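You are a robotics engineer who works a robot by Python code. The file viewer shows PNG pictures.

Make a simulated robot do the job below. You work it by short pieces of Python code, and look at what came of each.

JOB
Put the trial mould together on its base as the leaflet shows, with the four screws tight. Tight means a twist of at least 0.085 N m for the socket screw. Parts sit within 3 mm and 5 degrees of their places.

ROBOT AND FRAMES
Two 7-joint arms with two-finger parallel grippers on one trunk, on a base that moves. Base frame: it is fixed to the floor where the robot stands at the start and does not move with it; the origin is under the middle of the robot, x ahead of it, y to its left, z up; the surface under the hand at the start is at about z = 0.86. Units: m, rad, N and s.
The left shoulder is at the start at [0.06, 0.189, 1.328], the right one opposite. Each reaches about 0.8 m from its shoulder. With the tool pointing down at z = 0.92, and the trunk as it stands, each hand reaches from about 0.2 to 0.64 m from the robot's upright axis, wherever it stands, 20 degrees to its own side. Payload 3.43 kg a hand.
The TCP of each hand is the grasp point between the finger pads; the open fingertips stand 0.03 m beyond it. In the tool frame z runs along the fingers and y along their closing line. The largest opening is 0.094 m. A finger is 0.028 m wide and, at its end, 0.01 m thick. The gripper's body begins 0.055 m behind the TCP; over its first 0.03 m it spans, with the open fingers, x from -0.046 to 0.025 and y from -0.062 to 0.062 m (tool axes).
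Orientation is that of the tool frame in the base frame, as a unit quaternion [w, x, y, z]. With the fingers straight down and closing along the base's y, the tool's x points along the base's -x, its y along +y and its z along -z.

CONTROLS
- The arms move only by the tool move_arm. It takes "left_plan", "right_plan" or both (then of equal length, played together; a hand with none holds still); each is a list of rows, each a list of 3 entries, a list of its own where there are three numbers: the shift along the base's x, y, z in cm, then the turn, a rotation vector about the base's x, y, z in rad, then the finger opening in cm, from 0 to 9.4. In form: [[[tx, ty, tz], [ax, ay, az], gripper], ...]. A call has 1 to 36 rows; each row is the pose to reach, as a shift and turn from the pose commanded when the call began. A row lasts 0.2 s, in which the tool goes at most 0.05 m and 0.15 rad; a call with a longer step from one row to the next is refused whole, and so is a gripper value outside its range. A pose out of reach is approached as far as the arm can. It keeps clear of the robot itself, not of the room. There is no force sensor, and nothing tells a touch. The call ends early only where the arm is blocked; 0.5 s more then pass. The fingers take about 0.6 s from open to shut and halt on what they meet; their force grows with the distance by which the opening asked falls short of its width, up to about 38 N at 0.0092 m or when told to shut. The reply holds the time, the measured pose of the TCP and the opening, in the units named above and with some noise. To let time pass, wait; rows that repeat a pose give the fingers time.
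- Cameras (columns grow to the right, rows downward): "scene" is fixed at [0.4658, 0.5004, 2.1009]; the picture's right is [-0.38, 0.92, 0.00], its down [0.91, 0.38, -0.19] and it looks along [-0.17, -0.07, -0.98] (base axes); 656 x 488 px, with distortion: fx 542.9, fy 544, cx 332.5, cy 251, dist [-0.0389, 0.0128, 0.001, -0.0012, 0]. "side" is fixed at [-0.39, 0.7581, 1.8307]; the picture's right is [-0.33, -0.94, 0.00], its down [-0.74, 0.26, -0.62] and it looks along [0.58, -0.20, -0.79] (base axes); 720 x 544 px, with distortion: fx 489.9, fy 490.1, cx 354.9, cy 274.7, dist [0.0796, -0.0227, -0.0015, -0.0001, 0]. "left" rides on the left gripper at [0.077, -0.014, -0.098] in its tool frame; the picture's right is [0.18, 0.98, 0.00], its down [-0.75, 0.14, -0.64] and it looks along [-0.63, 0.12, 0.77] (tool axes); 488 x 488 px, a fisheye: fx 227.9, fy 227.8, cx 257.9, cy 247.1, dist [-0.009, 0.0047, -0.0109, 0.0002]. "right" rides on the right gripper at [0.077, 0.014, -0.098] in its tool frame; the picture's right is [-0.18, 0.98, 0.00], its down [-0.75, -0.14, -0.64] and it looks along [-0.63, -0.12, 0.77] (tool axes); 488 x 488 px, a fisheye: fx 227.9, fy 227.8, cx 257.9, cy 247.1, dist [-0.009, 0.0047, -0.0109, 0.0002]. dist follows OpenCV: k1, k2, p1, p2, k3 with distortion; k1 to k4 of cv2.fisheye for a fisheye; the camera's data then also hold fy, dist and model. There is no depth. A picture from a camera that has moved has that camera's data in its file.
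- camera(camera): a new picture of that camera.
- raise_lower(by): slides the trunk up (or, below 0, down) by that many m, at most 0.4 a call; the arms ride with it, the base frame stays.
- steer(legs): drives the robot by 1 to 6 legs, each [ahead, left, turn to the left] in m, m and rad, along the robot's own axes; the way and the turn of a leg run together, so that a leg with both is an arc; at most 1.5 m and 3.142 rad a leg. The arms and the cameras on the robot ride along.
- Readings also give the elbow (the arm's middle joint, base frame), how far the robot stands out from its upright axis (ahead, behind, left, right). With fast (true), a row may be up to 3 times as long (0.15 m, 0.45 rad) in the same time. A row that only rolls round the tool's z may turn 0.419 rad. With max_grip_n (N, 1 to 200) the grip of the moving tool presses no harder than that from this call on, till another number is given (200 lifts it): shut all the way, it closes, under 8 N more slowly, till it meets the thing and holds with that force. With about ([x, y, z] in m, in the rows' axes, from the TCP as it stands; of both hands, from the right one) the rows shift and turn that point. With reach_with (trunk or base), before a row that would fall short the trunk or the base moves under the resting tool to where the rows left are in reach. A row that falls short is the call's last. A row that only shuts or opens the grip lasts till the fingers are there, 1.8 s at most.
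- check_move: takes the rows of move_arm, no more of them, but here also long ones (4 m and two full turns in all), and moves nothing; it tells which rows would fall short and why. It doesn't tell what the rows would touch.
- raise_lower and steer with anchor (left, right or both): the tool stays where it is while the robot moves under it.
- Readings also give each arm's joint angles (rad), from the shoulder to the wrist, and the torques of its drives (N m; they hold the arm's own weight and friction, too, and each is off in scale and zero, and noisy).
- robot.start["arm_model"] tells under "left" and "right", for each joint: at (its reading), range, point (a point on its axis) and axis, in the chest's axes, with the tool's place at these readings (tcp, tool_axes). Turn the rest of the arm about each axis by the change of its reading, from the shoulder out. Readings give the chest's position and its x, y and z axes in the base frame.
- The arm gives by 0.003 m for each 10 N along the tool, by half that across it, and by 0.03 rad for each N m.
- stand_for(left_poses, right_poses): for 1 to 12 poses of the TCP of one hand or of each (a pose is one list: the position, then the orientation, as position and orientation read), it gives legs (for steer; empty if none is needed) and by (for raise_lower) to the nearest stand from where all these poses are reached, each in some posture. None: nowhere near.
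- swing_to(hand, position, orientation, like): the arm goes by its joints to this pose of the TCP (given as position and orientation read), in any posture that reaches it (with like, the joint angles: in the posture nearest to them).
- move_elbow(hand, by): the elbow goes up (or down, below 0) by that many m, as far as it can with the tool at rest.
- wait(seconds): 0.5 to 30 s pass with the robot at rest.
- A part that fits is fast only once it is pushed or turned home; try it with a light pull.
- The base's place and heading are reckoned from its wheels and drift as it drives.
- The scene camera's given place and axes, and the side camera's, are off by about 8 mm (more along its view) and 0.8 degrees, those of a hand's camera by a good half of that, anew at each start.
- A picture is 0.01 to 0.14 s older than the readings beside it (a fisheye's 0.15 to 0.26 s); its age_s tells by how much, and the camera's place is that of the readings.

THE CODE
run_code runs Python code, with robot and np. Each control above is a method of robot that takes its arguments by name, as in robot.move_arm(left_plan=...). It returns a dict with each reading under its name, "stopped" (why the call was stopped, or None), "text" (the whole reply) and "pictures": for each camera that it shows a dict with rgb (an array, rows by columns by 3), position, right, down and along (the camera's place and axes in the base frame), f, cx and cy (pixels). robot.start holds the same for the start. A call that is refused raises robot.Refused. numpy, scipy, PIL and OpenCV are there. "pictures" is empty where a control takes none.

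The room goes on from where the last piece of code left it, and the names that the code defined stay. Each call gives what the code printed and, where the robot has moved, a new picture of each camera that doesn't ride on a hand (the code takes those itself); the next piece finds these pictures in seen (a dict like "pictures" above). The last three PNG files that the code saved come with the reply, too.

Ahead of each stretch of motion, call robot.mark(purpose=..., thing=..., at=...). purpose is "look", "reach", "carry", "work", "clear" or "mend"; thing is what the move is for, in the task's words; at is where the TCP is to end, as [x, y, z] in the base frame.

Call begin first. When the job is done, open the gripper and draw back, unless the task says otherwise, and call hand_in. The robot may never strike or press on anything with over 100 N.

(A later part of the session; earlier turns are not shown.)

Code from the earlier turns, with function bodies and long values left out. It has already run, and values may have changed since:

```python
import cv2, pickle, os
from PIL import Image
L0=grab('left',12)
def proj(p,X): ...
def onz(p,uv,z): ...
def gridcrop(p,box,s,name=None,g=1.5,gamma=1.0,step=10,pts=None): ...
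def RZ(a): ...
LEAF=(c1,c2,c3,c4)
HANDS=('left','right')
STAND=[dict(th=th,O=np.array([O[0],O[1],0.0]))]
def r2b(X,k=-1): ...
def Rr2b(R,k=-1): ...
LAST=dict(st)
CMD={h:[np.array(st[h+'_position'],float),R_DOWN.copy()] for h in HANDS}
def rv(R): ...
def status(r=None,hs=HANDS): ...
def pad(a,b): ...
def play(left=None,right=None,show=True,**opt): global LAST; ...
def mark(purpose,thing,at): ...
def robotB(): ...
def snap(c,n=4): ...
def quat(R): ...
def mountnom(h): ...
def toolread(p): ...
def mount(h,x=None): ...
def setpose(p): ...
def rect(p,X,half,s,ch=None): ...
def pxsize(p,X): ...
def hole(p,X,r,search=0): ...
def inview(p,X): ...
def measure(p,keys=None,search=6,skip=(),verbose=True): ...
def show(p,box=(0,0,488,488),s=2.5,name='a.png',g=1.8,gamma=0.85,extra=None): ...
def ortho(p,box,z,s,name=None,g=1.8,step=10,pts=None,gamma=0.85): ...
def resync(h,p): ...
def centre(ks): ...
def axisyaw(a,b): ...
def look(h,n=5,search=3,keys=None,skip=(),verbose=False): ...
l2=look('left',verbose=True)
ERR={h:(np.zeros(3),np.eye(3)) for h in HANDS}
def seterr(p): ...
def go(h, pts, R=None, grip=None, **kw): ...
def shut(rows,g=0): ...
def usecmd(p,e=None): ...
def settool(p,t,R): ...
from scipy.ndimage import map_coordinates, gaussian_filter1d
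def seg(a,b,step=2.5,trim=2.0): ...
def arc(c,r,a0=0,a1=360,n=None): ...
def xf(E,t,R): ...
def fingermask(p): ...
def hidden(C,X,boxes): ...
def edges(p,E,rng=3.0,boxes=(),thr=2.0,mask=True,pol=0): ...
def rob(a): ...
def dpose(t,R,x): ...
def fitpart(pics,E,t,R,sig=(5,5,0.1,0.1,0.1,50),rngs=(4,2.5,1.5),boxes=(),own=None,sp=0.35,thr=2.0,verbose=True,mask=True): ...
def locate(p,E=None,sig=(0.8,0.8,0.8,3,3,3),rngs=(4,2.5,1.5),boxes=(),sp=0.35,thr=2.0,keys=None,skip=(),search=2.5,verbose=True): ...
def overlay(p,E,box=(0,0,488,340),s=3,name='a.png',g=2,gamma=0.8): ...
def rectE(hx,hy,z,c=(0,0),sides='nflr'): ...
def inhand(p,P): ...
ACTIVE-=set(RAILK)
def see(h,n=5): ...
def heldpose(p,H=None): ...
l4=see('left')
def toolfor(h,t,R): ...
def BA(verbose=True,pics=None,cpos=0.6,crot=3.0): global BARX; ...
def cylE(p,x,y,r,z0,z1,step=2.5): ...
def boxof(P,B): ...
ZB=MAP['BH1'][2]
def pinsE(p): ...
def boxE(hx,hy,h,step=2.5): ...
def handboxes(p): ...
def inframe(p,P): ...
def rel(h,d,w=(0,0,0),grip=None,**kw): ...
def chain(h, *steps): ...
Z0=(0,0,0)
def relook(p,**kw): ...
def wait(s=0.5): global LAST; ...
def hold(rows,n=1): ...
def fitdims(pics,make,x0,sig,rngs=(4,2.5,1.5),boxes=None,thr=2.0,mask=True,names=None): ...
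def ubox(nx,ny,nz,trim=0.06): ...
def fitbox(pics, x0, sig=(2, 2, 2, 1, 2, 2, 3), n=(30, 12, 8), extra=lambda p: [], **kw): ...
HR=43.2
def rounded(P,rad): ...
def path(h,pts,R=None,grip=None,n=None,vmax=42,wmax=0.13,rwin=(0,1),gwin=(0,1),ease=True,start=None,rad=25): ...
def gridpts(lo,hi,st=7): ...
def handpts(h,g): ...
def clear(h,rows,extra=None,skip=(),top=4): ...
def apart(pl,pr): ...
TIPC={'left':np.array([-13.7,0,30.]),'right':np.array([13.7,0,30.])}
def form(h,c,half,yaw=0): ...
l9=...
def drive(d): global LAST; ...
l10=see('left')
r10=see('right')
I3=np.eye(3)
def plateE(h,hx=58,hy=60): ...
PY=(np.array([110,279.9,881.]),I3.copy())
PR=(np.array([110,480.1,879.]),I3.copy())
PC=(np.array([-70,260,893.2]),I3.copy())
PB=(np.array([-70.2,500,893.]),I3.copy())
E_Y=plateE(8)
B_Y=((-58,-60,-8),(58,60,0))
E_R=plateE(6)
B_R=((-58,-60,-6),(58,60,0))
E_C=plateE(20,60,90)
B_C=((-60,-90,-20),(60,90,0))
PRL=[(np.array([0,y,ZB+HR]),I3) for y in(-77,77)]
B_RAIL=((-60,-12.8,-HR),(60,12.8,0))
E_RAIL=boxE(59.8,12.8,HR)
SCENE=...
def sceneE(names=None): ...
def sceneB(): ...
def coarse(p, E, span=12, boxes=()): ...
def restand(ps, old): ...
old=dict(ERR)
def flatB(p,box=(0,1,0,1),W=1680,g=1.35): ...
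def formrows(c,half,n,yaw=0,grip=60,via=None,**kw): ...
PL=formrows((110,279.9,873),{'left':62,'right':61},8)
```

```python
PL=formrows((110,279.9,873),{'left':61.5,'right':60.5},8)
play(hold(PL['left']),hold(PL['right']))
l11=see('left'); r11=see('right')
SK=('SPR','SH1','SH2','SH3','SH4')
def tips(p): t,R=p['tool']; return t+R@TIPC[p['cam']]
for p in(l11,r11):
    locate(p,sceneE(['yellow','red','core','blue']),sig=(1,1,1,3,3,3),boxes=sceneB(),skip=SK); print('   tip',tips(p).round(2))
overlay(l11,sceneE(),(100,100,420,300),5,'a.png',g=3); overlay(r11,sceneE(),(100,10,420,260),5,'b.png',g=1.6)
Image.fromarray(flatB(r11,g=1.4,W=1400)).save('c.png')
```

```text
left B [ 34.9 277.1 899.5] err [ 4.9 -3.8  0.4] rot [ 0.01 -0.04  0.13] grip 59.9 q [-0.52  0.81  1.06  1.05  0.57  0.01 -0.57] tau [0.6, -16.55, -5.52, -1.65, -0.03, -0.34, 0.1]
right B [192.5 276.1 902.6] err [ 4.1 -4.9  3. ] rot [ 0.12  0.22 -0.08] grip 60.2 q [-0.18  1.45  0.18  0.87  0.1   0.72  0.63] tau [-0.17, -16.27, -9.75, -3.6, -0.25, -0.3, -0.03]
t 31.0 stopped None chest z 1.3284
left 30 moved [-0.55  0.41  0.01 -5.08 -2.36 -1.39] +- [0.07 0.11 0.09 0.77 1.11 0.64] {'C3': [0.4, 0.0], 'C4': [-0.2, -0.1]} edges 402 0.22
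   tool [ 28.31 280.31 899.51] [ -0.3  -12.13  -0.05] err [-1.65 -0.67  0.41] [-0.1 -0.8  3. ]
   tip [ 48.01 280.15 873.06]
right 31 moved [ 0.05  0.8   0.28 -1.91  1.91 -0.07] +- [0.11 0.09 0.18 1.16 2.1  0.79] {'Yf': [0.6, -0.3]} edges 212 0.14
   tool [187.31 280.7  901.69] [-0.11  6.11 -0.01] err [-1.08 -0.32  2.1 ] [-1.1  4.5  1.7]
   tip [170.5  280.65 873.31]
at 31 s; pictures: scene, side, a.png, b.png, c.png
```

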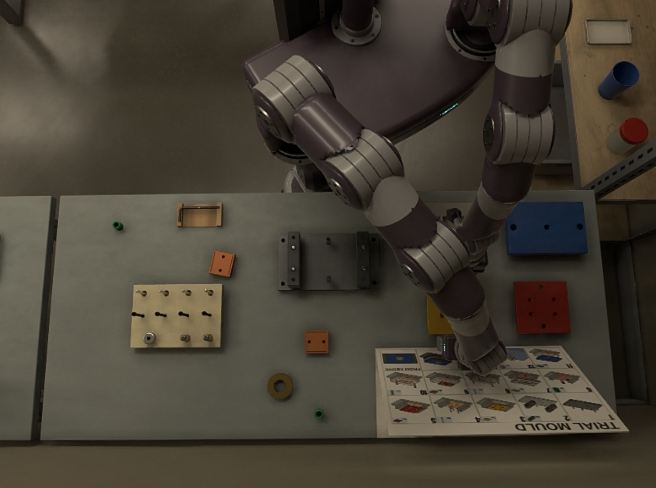

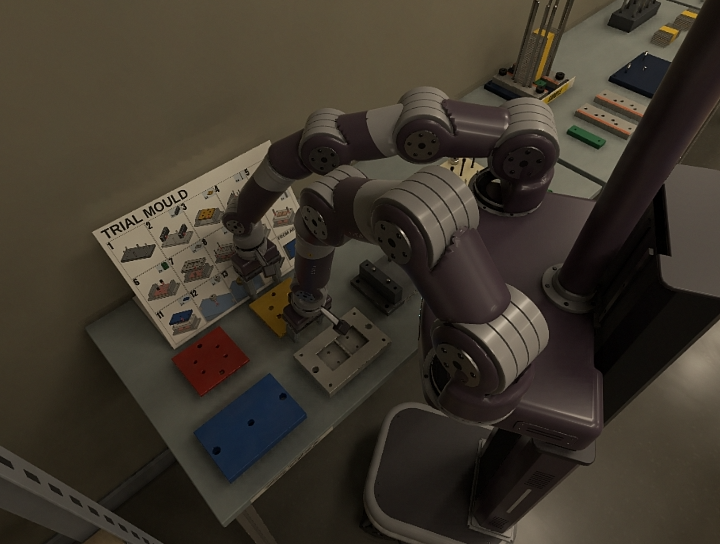

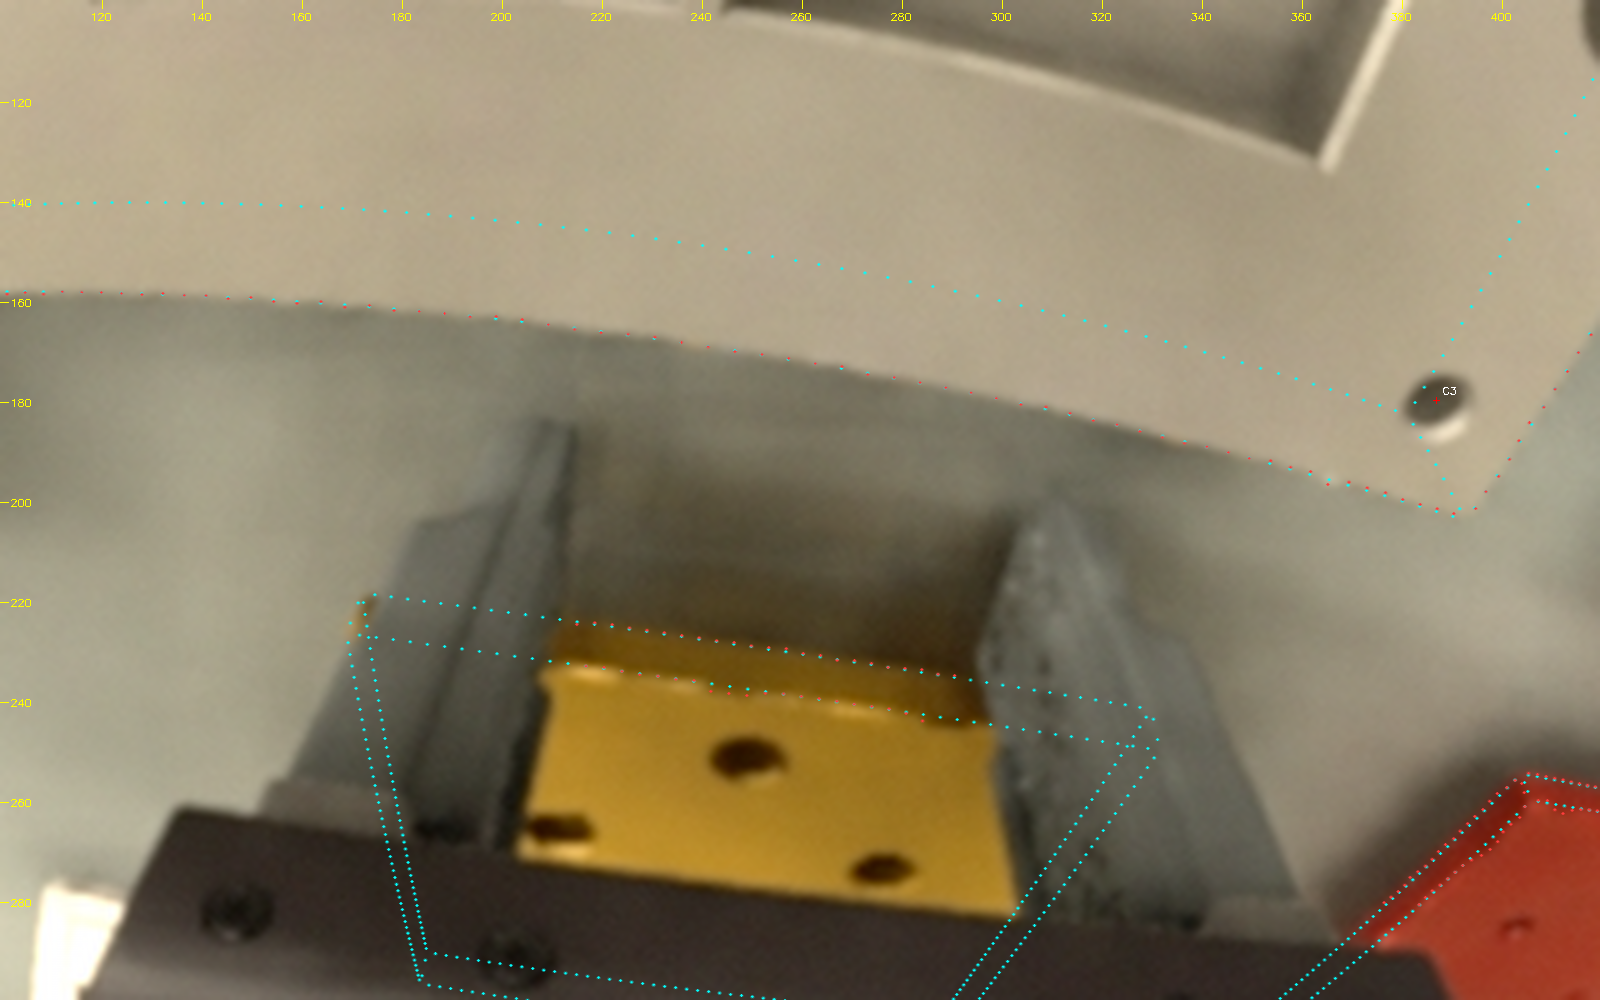

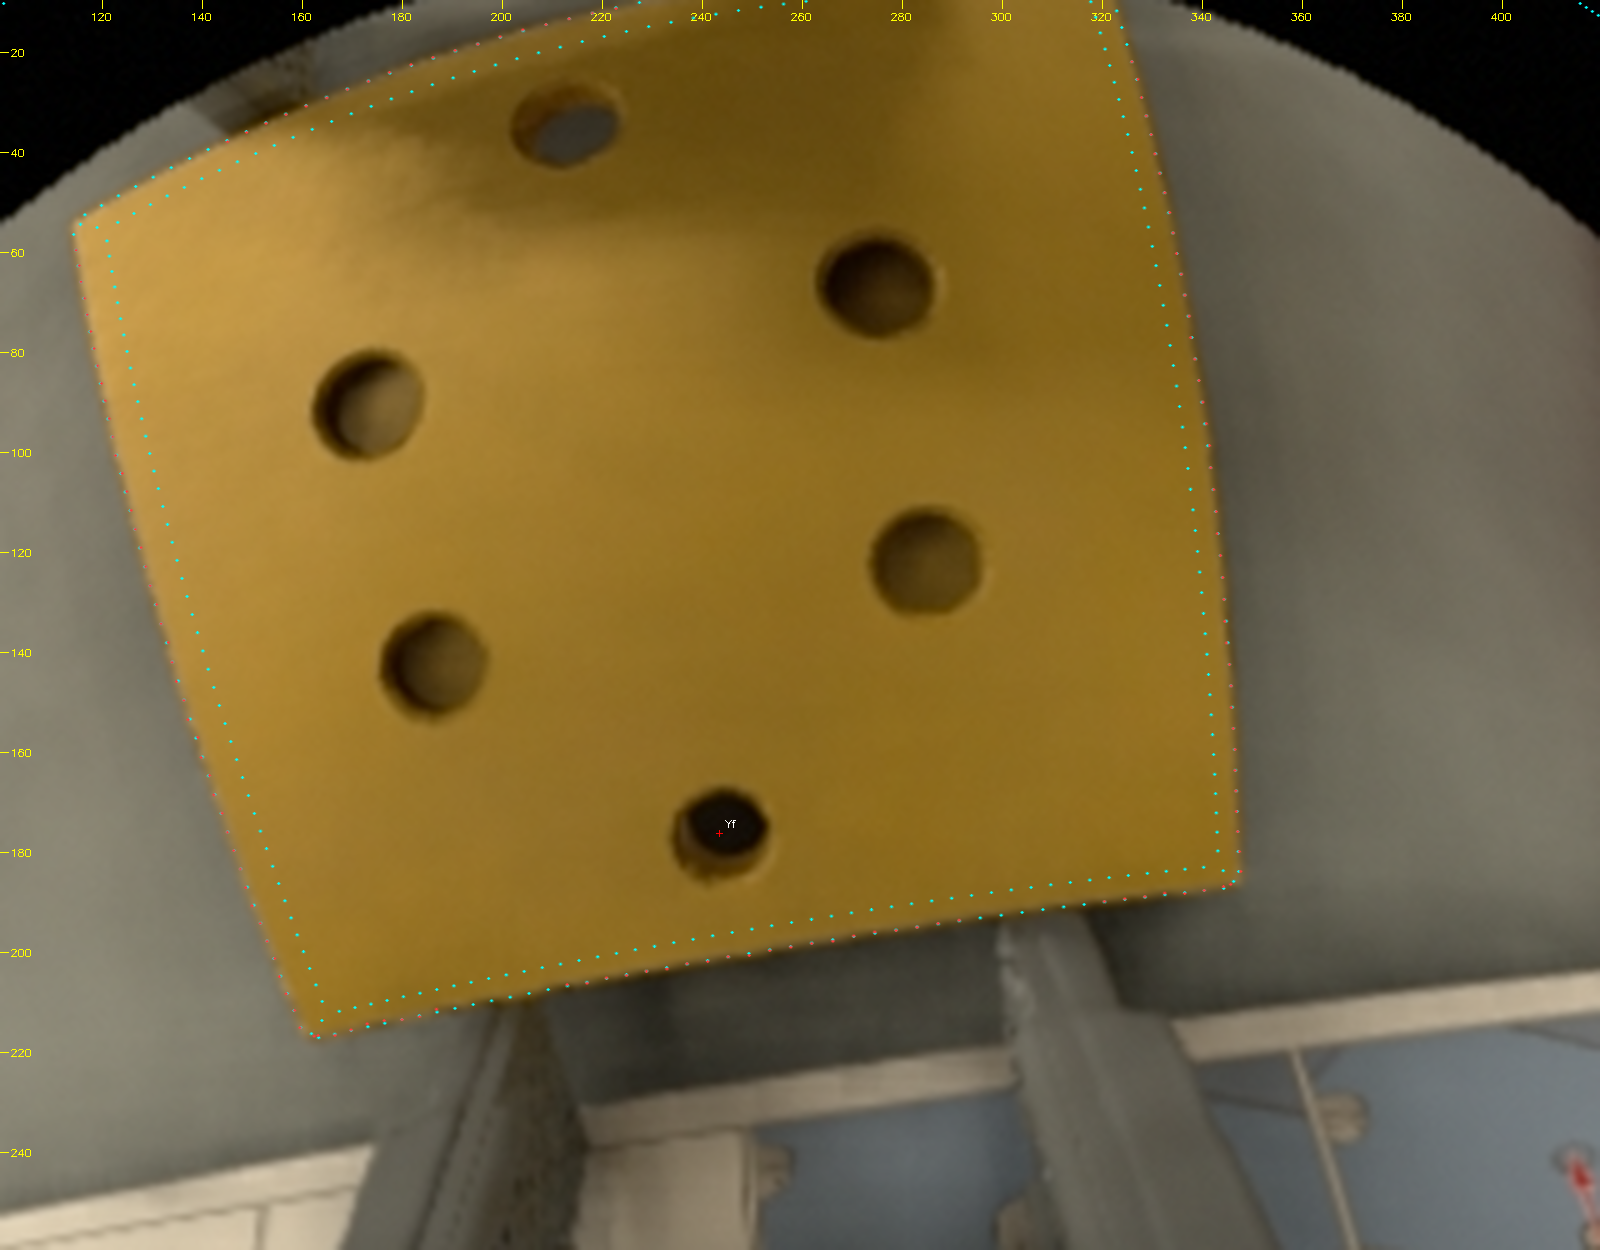

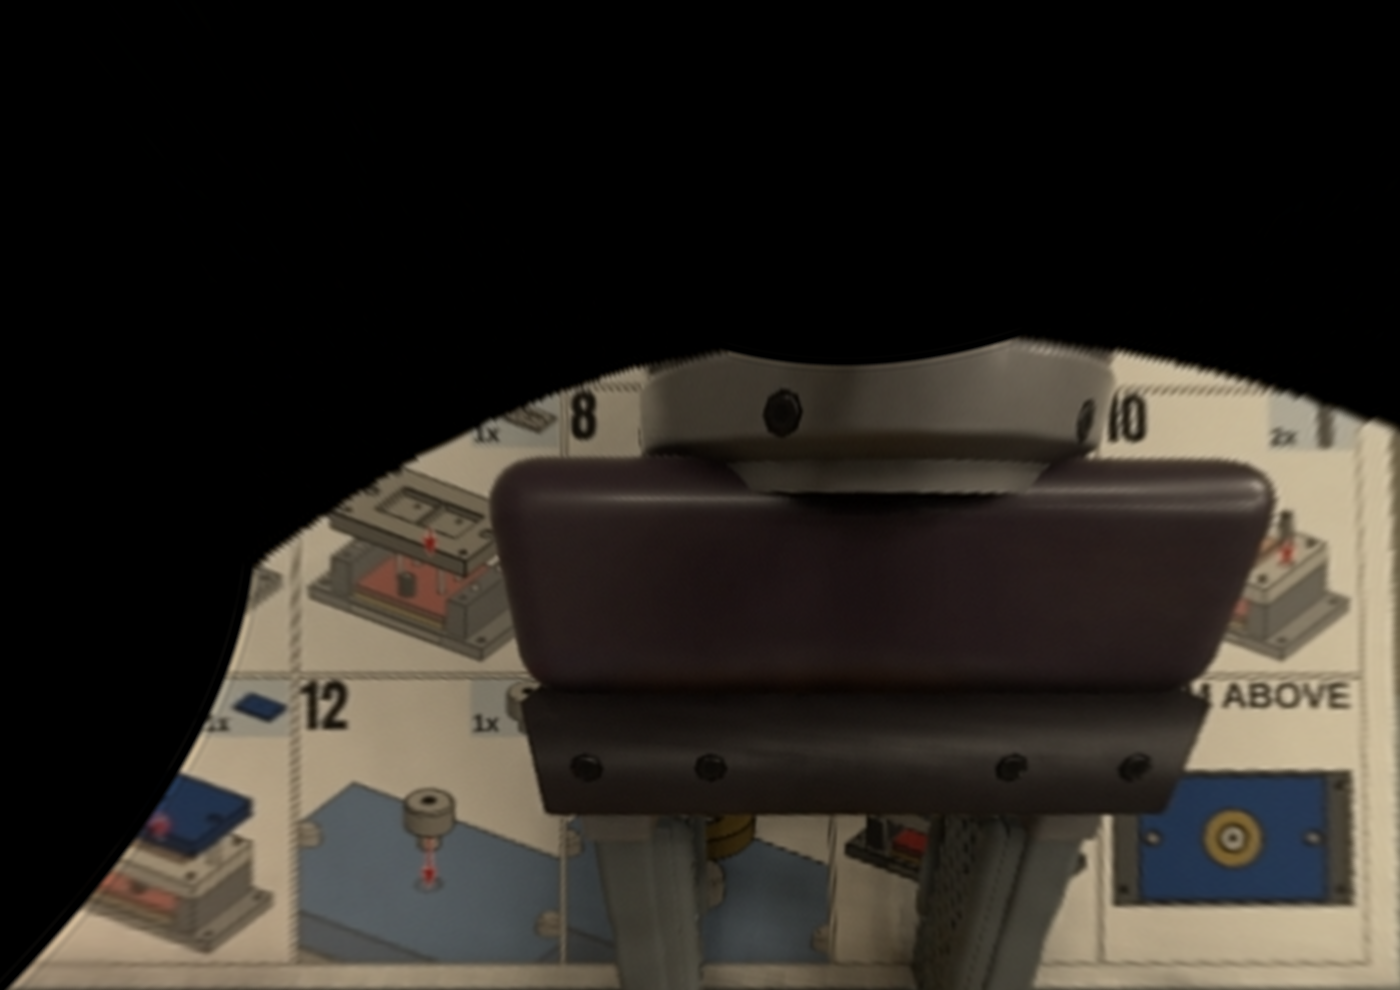

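```python
FREE={h:ERR[h] for h in HANDS}; tau0={h:np.array(LAST[h+'_joint torques']) for h in HANDS}
mark('work','the yellow plate',(110,280,902))
pl=hold(chain('left',((4.0,0,-0.3),Z0,None,1),((4.4,0,-0.6),Z0,None,3))); pr=hold(chain('right',((-2.5,0,-0.4),Z0,None,1),((-4.4,0,-0.4),Z0,None,3)))
play(pl,pr)
def seeq(h,d):
    p=see(h); settool(p,p['tool'][0]+d,p['tool'][1]); p['loose']=20; return p
l12=seeq('left',[-4,0,0.5]); r12=seeq('right',[4,0,0.3])
ACTIVE-={'Yf'}
for p in(l12,r12):
    locate(p,sceneE(['red','core','blue','base','railL']+(['yellow'] if p is r12 else [])),sig=(2,1,1,3,20,5),boxes=sceneB(),skip=SK); h=p['cam']
    print('   tip',tips(p).round(2),'give',(ERR[h][0]-FREE[h][0]).round(2),(1000*rv(ERR[h][1]@FREE[h][1].T)).round(1),'dtau',np.array(LAST[h+'_joint torques'])-tau0[h])
overlay(l12,sceneE(),(100,100,420,300),5,'a.png',g=3); overlay(r12,sceneE(),(100,10,420,260),4,'b.png',g=1.6);
```

```text
left B [ 38.2 276.9 897.5] err [-0.1 -4.1 -0.7] rot [0.   0.54 0.24] grip 59.9 q [-0.52  0.86  0.97  1.1   0.56  0.01 -0.56] tau [0.33, -20.32, -9.56, -4.31, -0.12, -2.49, 0.07]
right B [188.9 276.9 900.8] err [ 7.4 -4.1  2. ] rot [ 0.22 -0.5   0.14] grip 60.2 q [-0.19  1.43  0.19  0.89  0.1   0.69  0.64] tau [-4.49, -14.19, -6.48, -0.93, 0.83, 1.39, 0.11]
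t 32.0 stopped None chest z 1.3284
left 32 moved [-0.64  0.55 -0.91 -2.81  4.76  1.76] +- [0.06 0.11 0.08 0.68 1.21 0.58] {'C3': [0.2, 0.0], 'C4': [-0.2, -0.2]} edges 419 0.26
   tool [ 32.07 280.86 898.2 ] [ -0.45 -11.86   0.07] err [-6.29 -0.12  0.  ] [-3.   4.   4.7]
   tip [ 51.64 280.66 871.66] give [-4.64  0.55 -0.41] [-2.8  4.8  1.8] dtau [-0.27 -3.77 -4.04 -2.66 -0.09 -2.15 -0.03]
right 33 moved [ -0.89  -0.39  -0.19   5.48 -11.11  -1.84] +- [0.15 0.09 0.23 1.17 2.99 0.79] {} edges 229 0.16
   tool [183.53 280.31 900.99] [ 0.21  5.47 -0.1 ] err [ 2.04 -0.71  2.21] [ 4.4 -6.6 -0.1]
   tip [167.03 280.45 872.44] give [ 3.11 -0.39  0.11] [  5.5 -11.1  -1.8] dtau [-4.32  2.08  3.27  2.67  1.08  1.69  0.14]
at 32 s; pictures: scene, side, a.png, b.png
```

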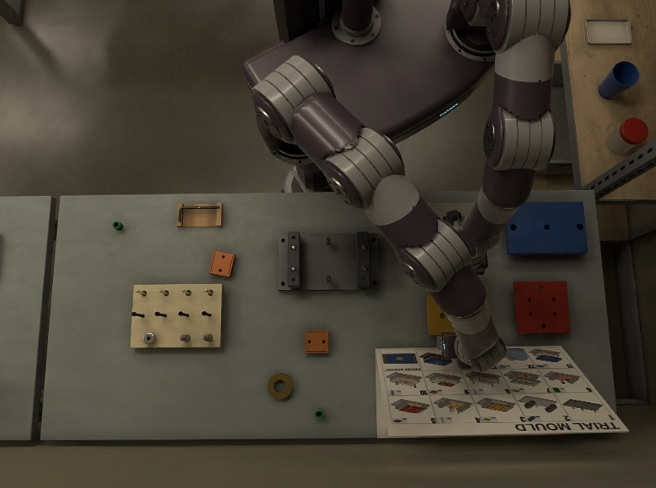

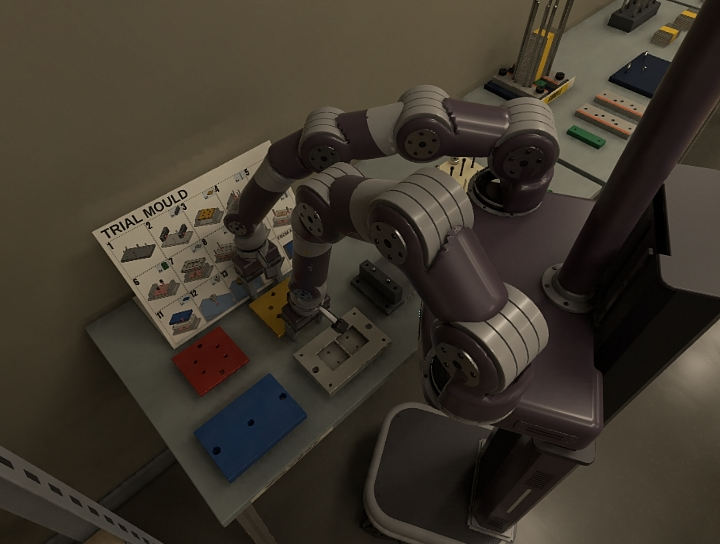

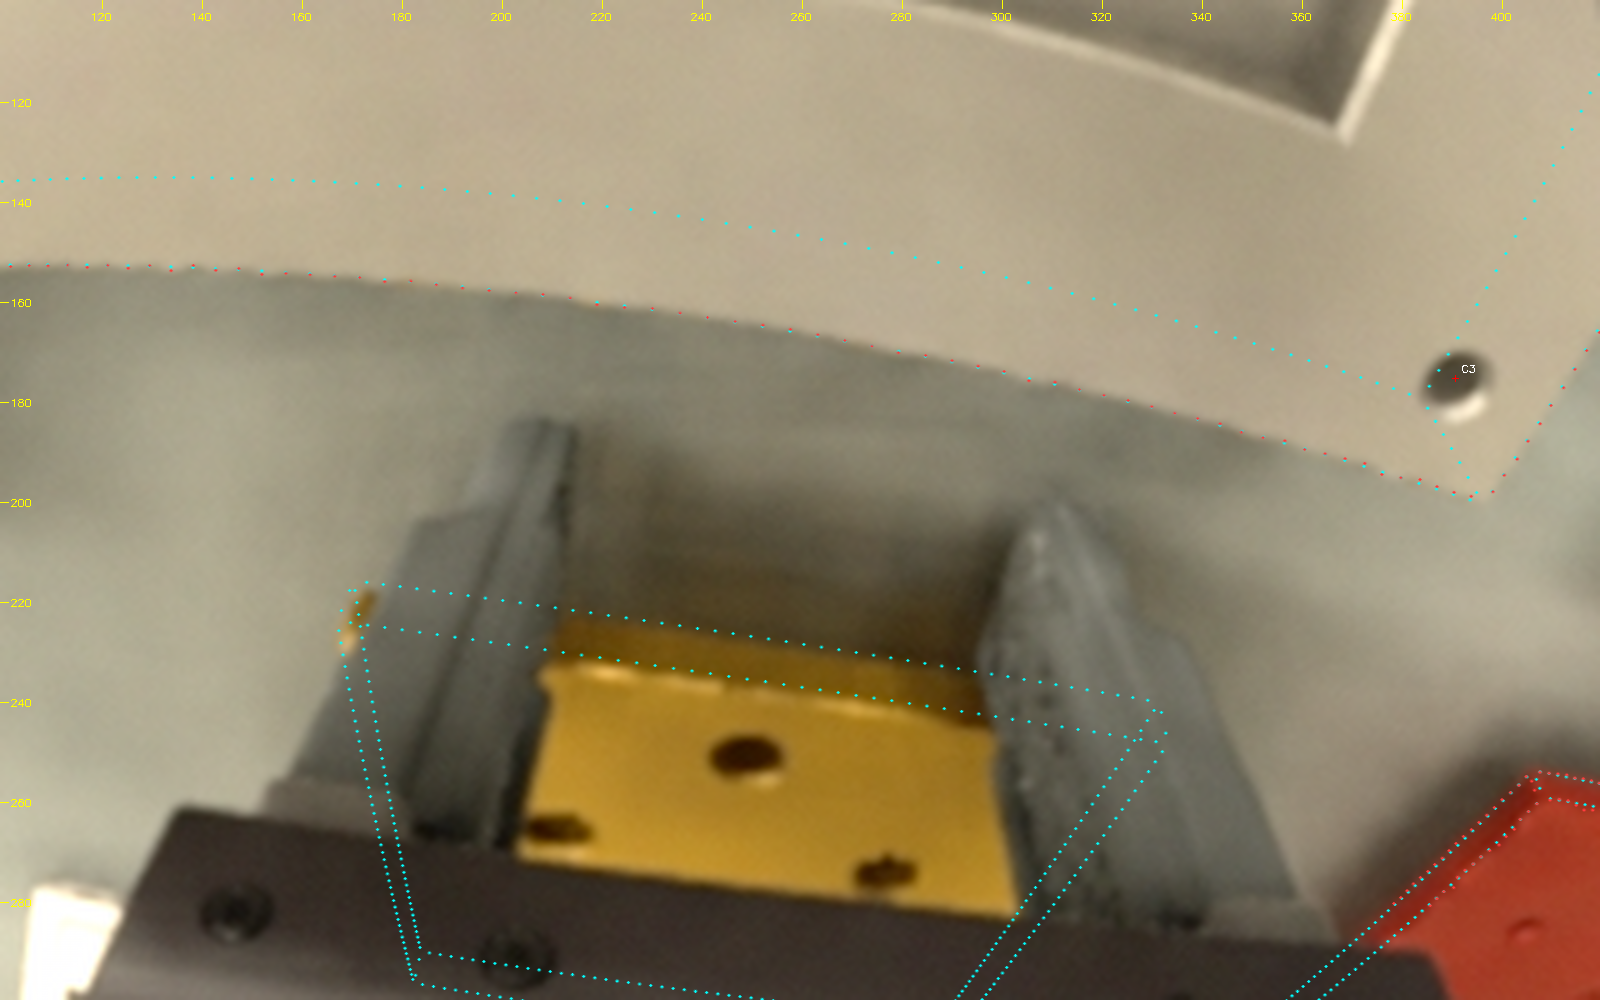

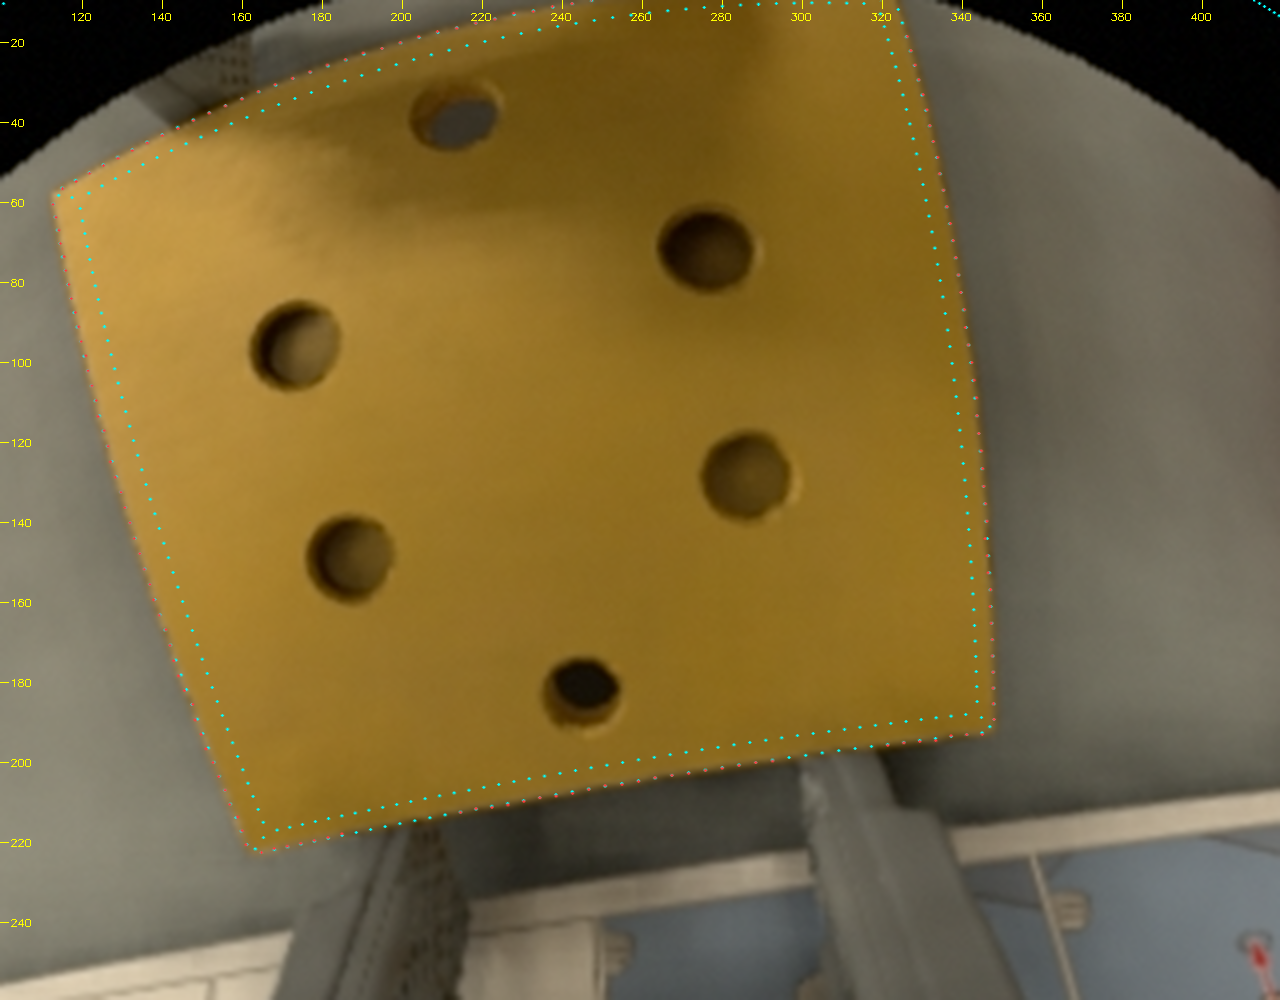

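```python
SCENE['leaf']=((np.zeros(3),I3),seg((195.1,105,860),(195.1,520,860)),((300,0,0),(301,1,1)))
for p in(l11,l12,r11,r12):
    locate(p,sceneE(['red','core','blue','base','railL','leaf']),sig=(2,1,1,3,10,5),boxes=sceneB(),skip=SK); print('   tip',tips(p).round(2))
for ps in([l11],[r11],[l11,r11],[l12],[r12],[l12,r12]):
    P=fitpart(ps,E_Y,*PY,sig=(3,3,3,30,30,30),own=B_Y); print([p['id'] for p in ps],P[0].round(2),np.degrees(rv(P[1])).round(2))
a=np.hstack([gridcrop(p,(160,170,345,290),4.5,None,3,0.8) for p in(l11,l12)]); b=np.hstack([gridcrop(p,(160,160,345,260),4.5,None,1.8,0.8) for p in(r11,r12)])
Image.fromarray(np.vstack([a,b])).save('a.png')
```

```text
left 30 moved [ 0.05  0.08 -0.06  0.14 -0.24  0.55] +- [0.06 0.11 0.07 0.66 1.19 0.57] {'C3': [0.4, 0.0], 'C4': [-0.4, -0.2]} edges 435 0.26
   tool [ 28.36 280.4  899.45] [ -0.29 -12.15  -0.02] err [-1.6  -0.59  0.35] [-0.  -1.   3.5]
   tip [ 48.07 280.25 873.  ]
left 32 moved [ 0.    0.03  0.01 -0.21 -0.24 -0.09] +- [0.06 0.11 0.08 0.67 1.2  0.58] {'C3': [0.1, 0.0], 'C4': [-0.2, -0.2]} edges 419 0.26
   tool [ 32.07 280.89 898.2 ] [ -0.46 -11.88   0.07] err [-6.29 -0.09  0.01] [-3.2  3.8  4.7]
   tip [ 51.65 280.68 871.67]
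right 31 moved [-0.04  0.48 -1.29 -0.49 14.8  -1.26] +- [0.41 0.72 0.7  2.72 5.03 1.49] {} edges 203 0.12
   tool [187.27 281.19 900.4 ] [-0.13  6.96 -0.08] err [-1.12  0.16  0.81] [-1.6 19.3  0.5]
   tip [170.04 281.14 872.28]
right 33 moved [-0.12  0.5  -0.7  -0.67  9.93  2.72] +- [0.5  0.73 0.72 2.69 5.42 1.59] {} edges 201 0.11
   tool [183.41 280.81 900.3 ] [0.16 6.04 0.05] err [ 1.92 -0.21  1.51] [3.7 3.3 2.6]
   tip [166.62 280.88 871.91]
fit [-1.01  0.    0.1  -0.45 12.17  0.72] +- [ 1.88  3.    2.15 20.14 20.43 22.66] n [43] med 0.1
[30] [108.99 279.9  881.1 ] [-0.03  0.7   0.04]
fit [-0.39  0.58 -0.16 -0.38 12.95 -1.75] +- [0.13 0.19 0.13 6.89 3.59 1.62] n [140] med 0.12
[31] [109.61 280.48 880.84] [-0.02  0.74 -0.1 ]
fit [-0.48  0.61 -0.19 -1.69  9.81 -1.76] +- [0.08 0.15 0.12 5.26 1.87 1.62] n [42, 139] med 0.13
[30, 31] [109.52 280.51 880.81] [-0.1   0.56 -0.1 ]
fit [-0.12  0.    0.69 -0.98 11.49  2.17] +- [ 1.85  3.    2.16 20.24 20.09 22.55] n [43] med 0.13
[32] [109.88 279.9  881.69] [-0.06  0.66  0.12]
fit [-0.35  0.14  0.17  4.98  8.15  1.56] +- [0.12 0.15 0.11 5.06 3.51 1.4 ] n [153] med 0.11
[33] [109.65 280.04 881.17] [0.29 0.47 0.09]
fit [-0.06  0.15  0.21  4.59 17.55  2.04] +- [0.08 0.13 0.11 4.27 1.82 1.48] n [43, 154] med 0.17
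[32, 33] [109.94 280.05 881.21] [0.26 1.01 0.12]
at 32 s; pictures: a.png
```

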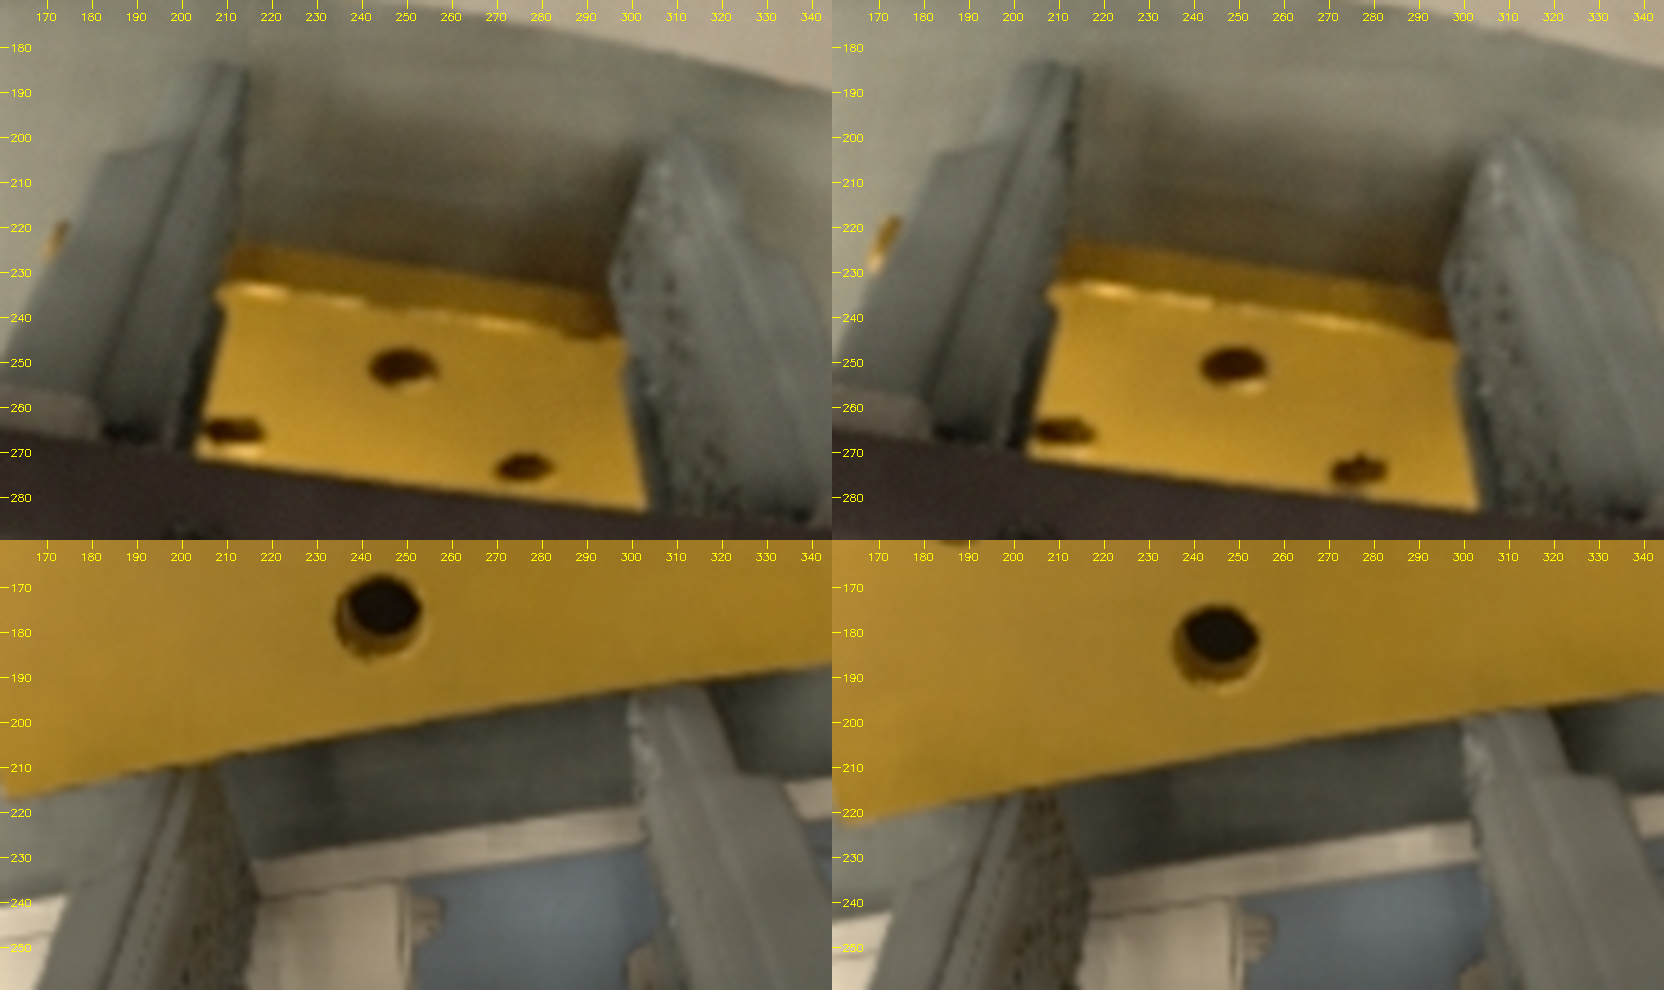

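```python
pl=hold(chain('left',((3.5,0,0.3),Z0,None,2),((0,0,12),Z0,None,4))); pr=hold(chain('right',((-3.5,0,0.2),Z0,None,2),((0,0,12),Z0,None,4)))
mark('carry','the yellow plate',(0,0,905))
play(pl,pr)
l13=seeq('left',[-3.5,0,-0.5]); r13=seeq('right',[3.5,0,-0.5])
Yup=(PY[0]+[0,0,11.5],I3); SCENE['yellow']=(Yup,E_Y,B_Y)
for p in(l13,r13):
    locate(p,sceneE(['red','core','blue','base','railL','leaf']),sig=(2,1,2,3,8,5),boxes=sceneB(),skip=SK); h=p['cam']
    print('   tip',tips(p).round(2),'give',(ERR[h][0]-FREE[h][0]).round(2),'dtau',np.array(LAST[h+'_joint torques'])-tau0[h])
P=fitpart([l13,r13],E_Y,*Yup,sig=(3,3,3,30,30,30),own=B_Y); print(P[0].round(2),np.degrees(rv(P[1])).round(2))
a=np.hstack([gridcrop(p,(160,170,345,290),4.5,None,3,0.8) for p in(l12,l13)]); b=np.hstack([gridcrop(p,(160,160,345,260),4.5,None,1.8,0.8) for p in(r12,r13)])
Image.fromarray(np.vstack([a,b])).save('a.png')
```

```text
left B [ 39.  278.2 907.8] err [-2.9 -2.8 -2.7] rot [0.06 1.36 0.22] grip 59.9 q [-0.52  0.86  0.89  1.2   0.55  0.01 -0.56] tau [-0.07, -26.85, -13.44, -7.18, -0.08, -4.39, 0.05]
right B [187.7 275.3 915. ] err [ 9.7 -5.8  4. ] rot [ 0.19 -1.2   0.14] grip 60.2 q [-0.2   1.37  0.22  0.95  0.09  0.67  0.64] tau [-6.19, -11.85, -4.2, 1.26, 1.44, 2.73, 0.05]
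t 33.7 stopped None chest z 1.3269
left 34 moved [-0.32  0.36 -2.22  0.58 17.53  2.08] +- [0.06 0.1  0.08 0.67 1.14 0.54] {'C3': [0.1, -0.1], 'C4': [-0.2, -0.5]} edges 456 0.24
   tool [ 31.75 281.25 907.78] [ -0.41 -10.87   0.18] err [-10.11   0.27  -2.71] [-2.5 21.3  6.8]
   tip [ 50.86 281.1  880.91] give [-8.46  0.94 -3.12] dtau [ -0.67 -10.3   -7.92  -5.53  -0.05  -4.05  -0.05]
right 35 moved [ 0.87  1.63 -1.04  1.    5.99  1.4 ] +- [0.47 0.82 0.89 2.77 4.42 1.49] {} edges 225 0.15
   tool [184.28 282.45 910.96] [0.22 6.39 0.14] err [ 6.29  1.42 -0.03] [4.7 9.3 4. ]
   tip [167.33 282.52 882.67] give [ 7.36  1.74 -2.13] dtau [-6.02  4.42  5.55  4.86  1.69  3.03  0.08]
fit [ 0.12  1.71 -1.13  3.84 -8.08  3.64] +- [0.08 0.13 0.1  4.37 1.91 1.46] n [41, 157] med 0.19
[110.12 281.61 891.37] [ 0.22 -0.46  0.21]
at 34 s; pictures: scene, side, a.png
```

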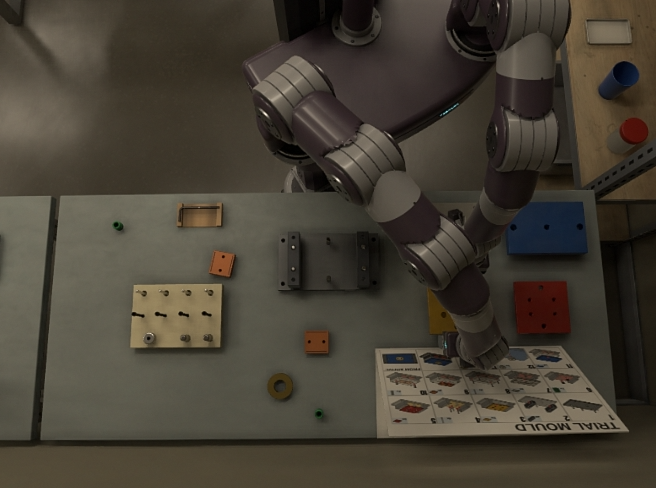

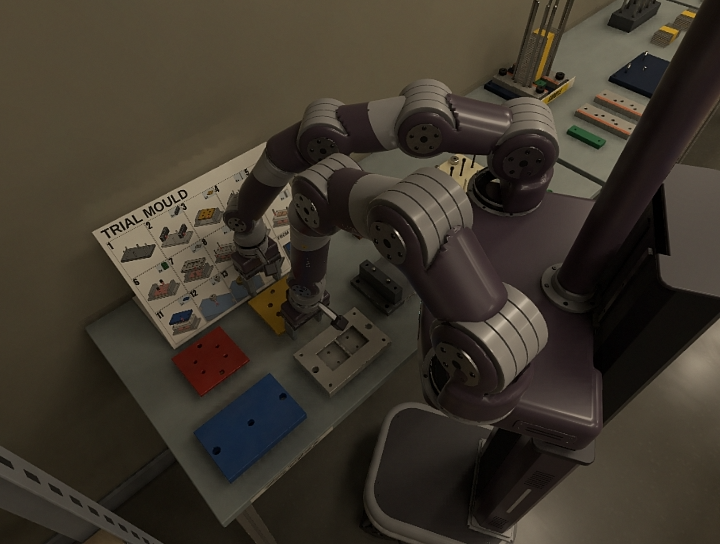

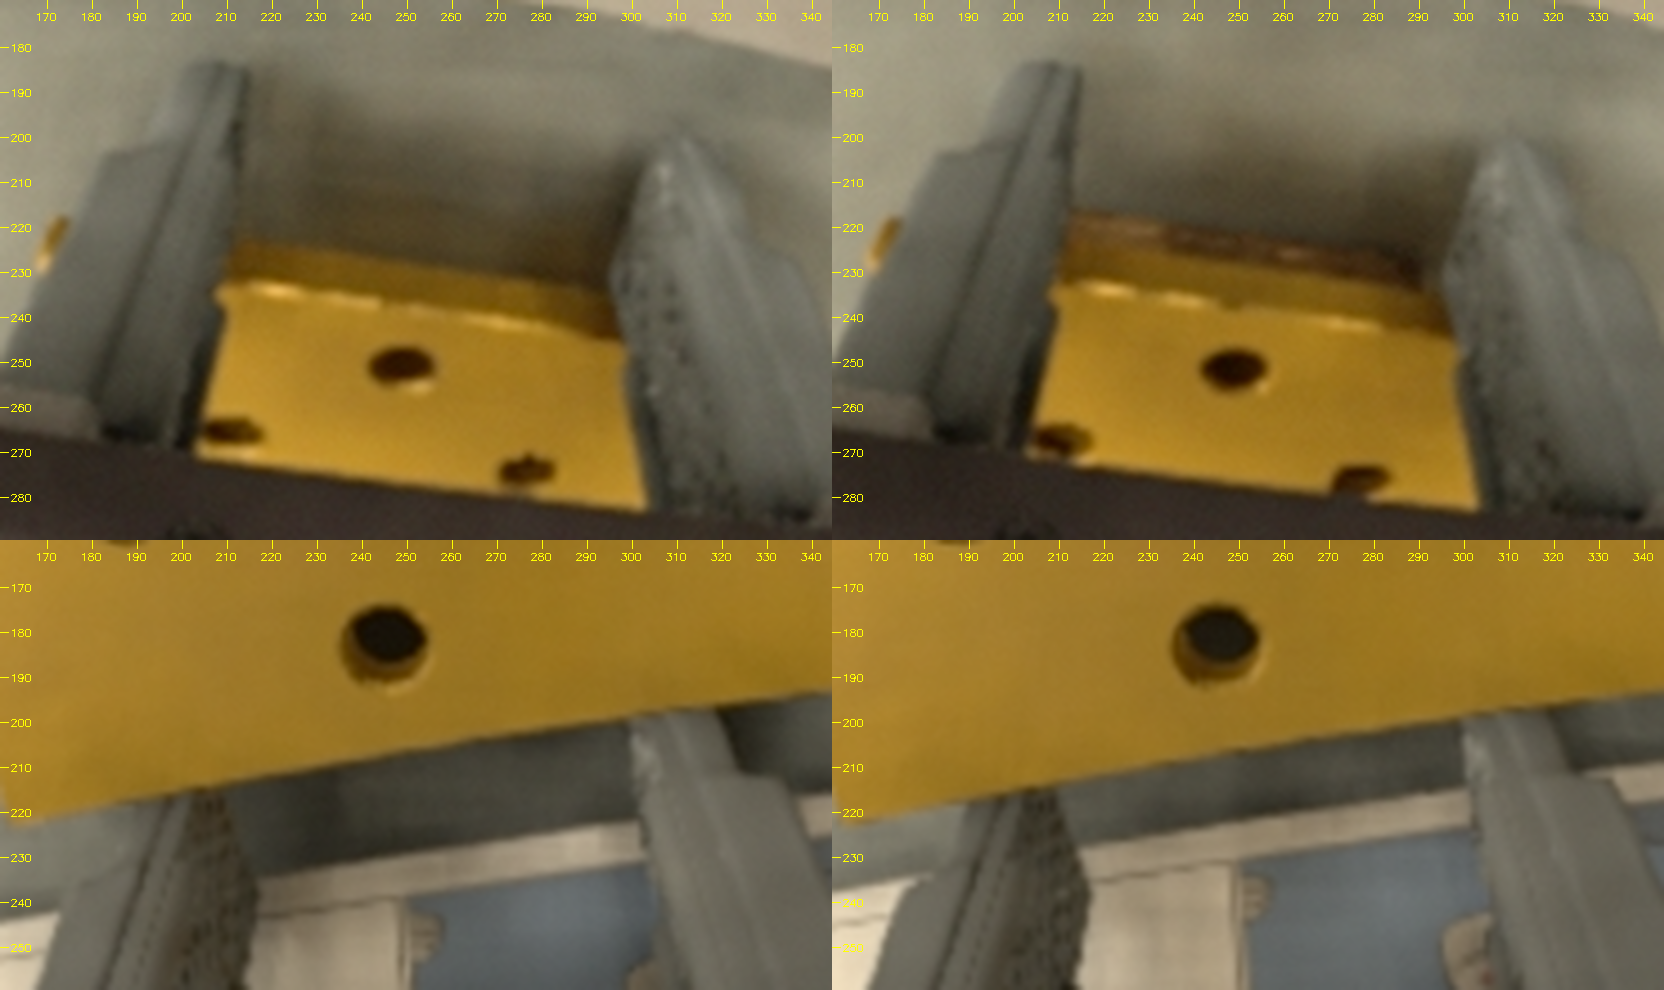

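```python
pl=rel('left',[(0,0,45),(-110,0,12.5)],n=12); pr=rel('right',[(0,0,45),(-110,0,10.5)],n=12)
for h,x in(('left',pl),('right',pr)): clear(h,x,skip=('yellow',))
play(pl,pr)
l14=see('left',2); r14=see('right',2)
a=np.hstack([gridcrop(p,(160,170,345,290),4.5,None,3,0.8) for p in(l13,l14)]); b=np.hstack([gridcrop(p,(160,160,345,260),4.5,None,1.8,0.8) for p in(r13,r14)])
Image.fromarray(np.vstack([a,b])).save('a.png')
```

```text
left 12 rows; nearest: [('table', (17.8, 0)), ('core', (27.7, 0)), ('blue', (88.3, 0)), ('red', (97.6, 0))]
right 12 rows; nearest: [('leaflet', (10.7, 0)), ('table', (21.8, 0)), ('core', (80.8, 11)), ('red', (97.0, 0))]
left B [-73.4 277.9 966.2] err [-5.3 -3.1 -1.8] rot [-0.12  1.74  0.43] grip 59.9 q [-0.52  0.07  1.66  1.22  0.57  0.01 -0.58] tau [-1.29, -18.88, -14.1, -7.82, -0.33, -4.66, -0.22]
right B [ 76.6 277.5 969. ] err [ 8.6 -3.6  2.5] rot [ 0.45 -1.13  0.35] grip 60.3 q [-0.37  0.96  0.42  1.4   0.17  0.41  0.72] tau [-6.92, -11.44, -4.14, 1.74, 1.37, 2.64, 0.16]
t 36.6 stopped None chest z 1.3269
at 37 s; pictures: scene, side, a.png
```

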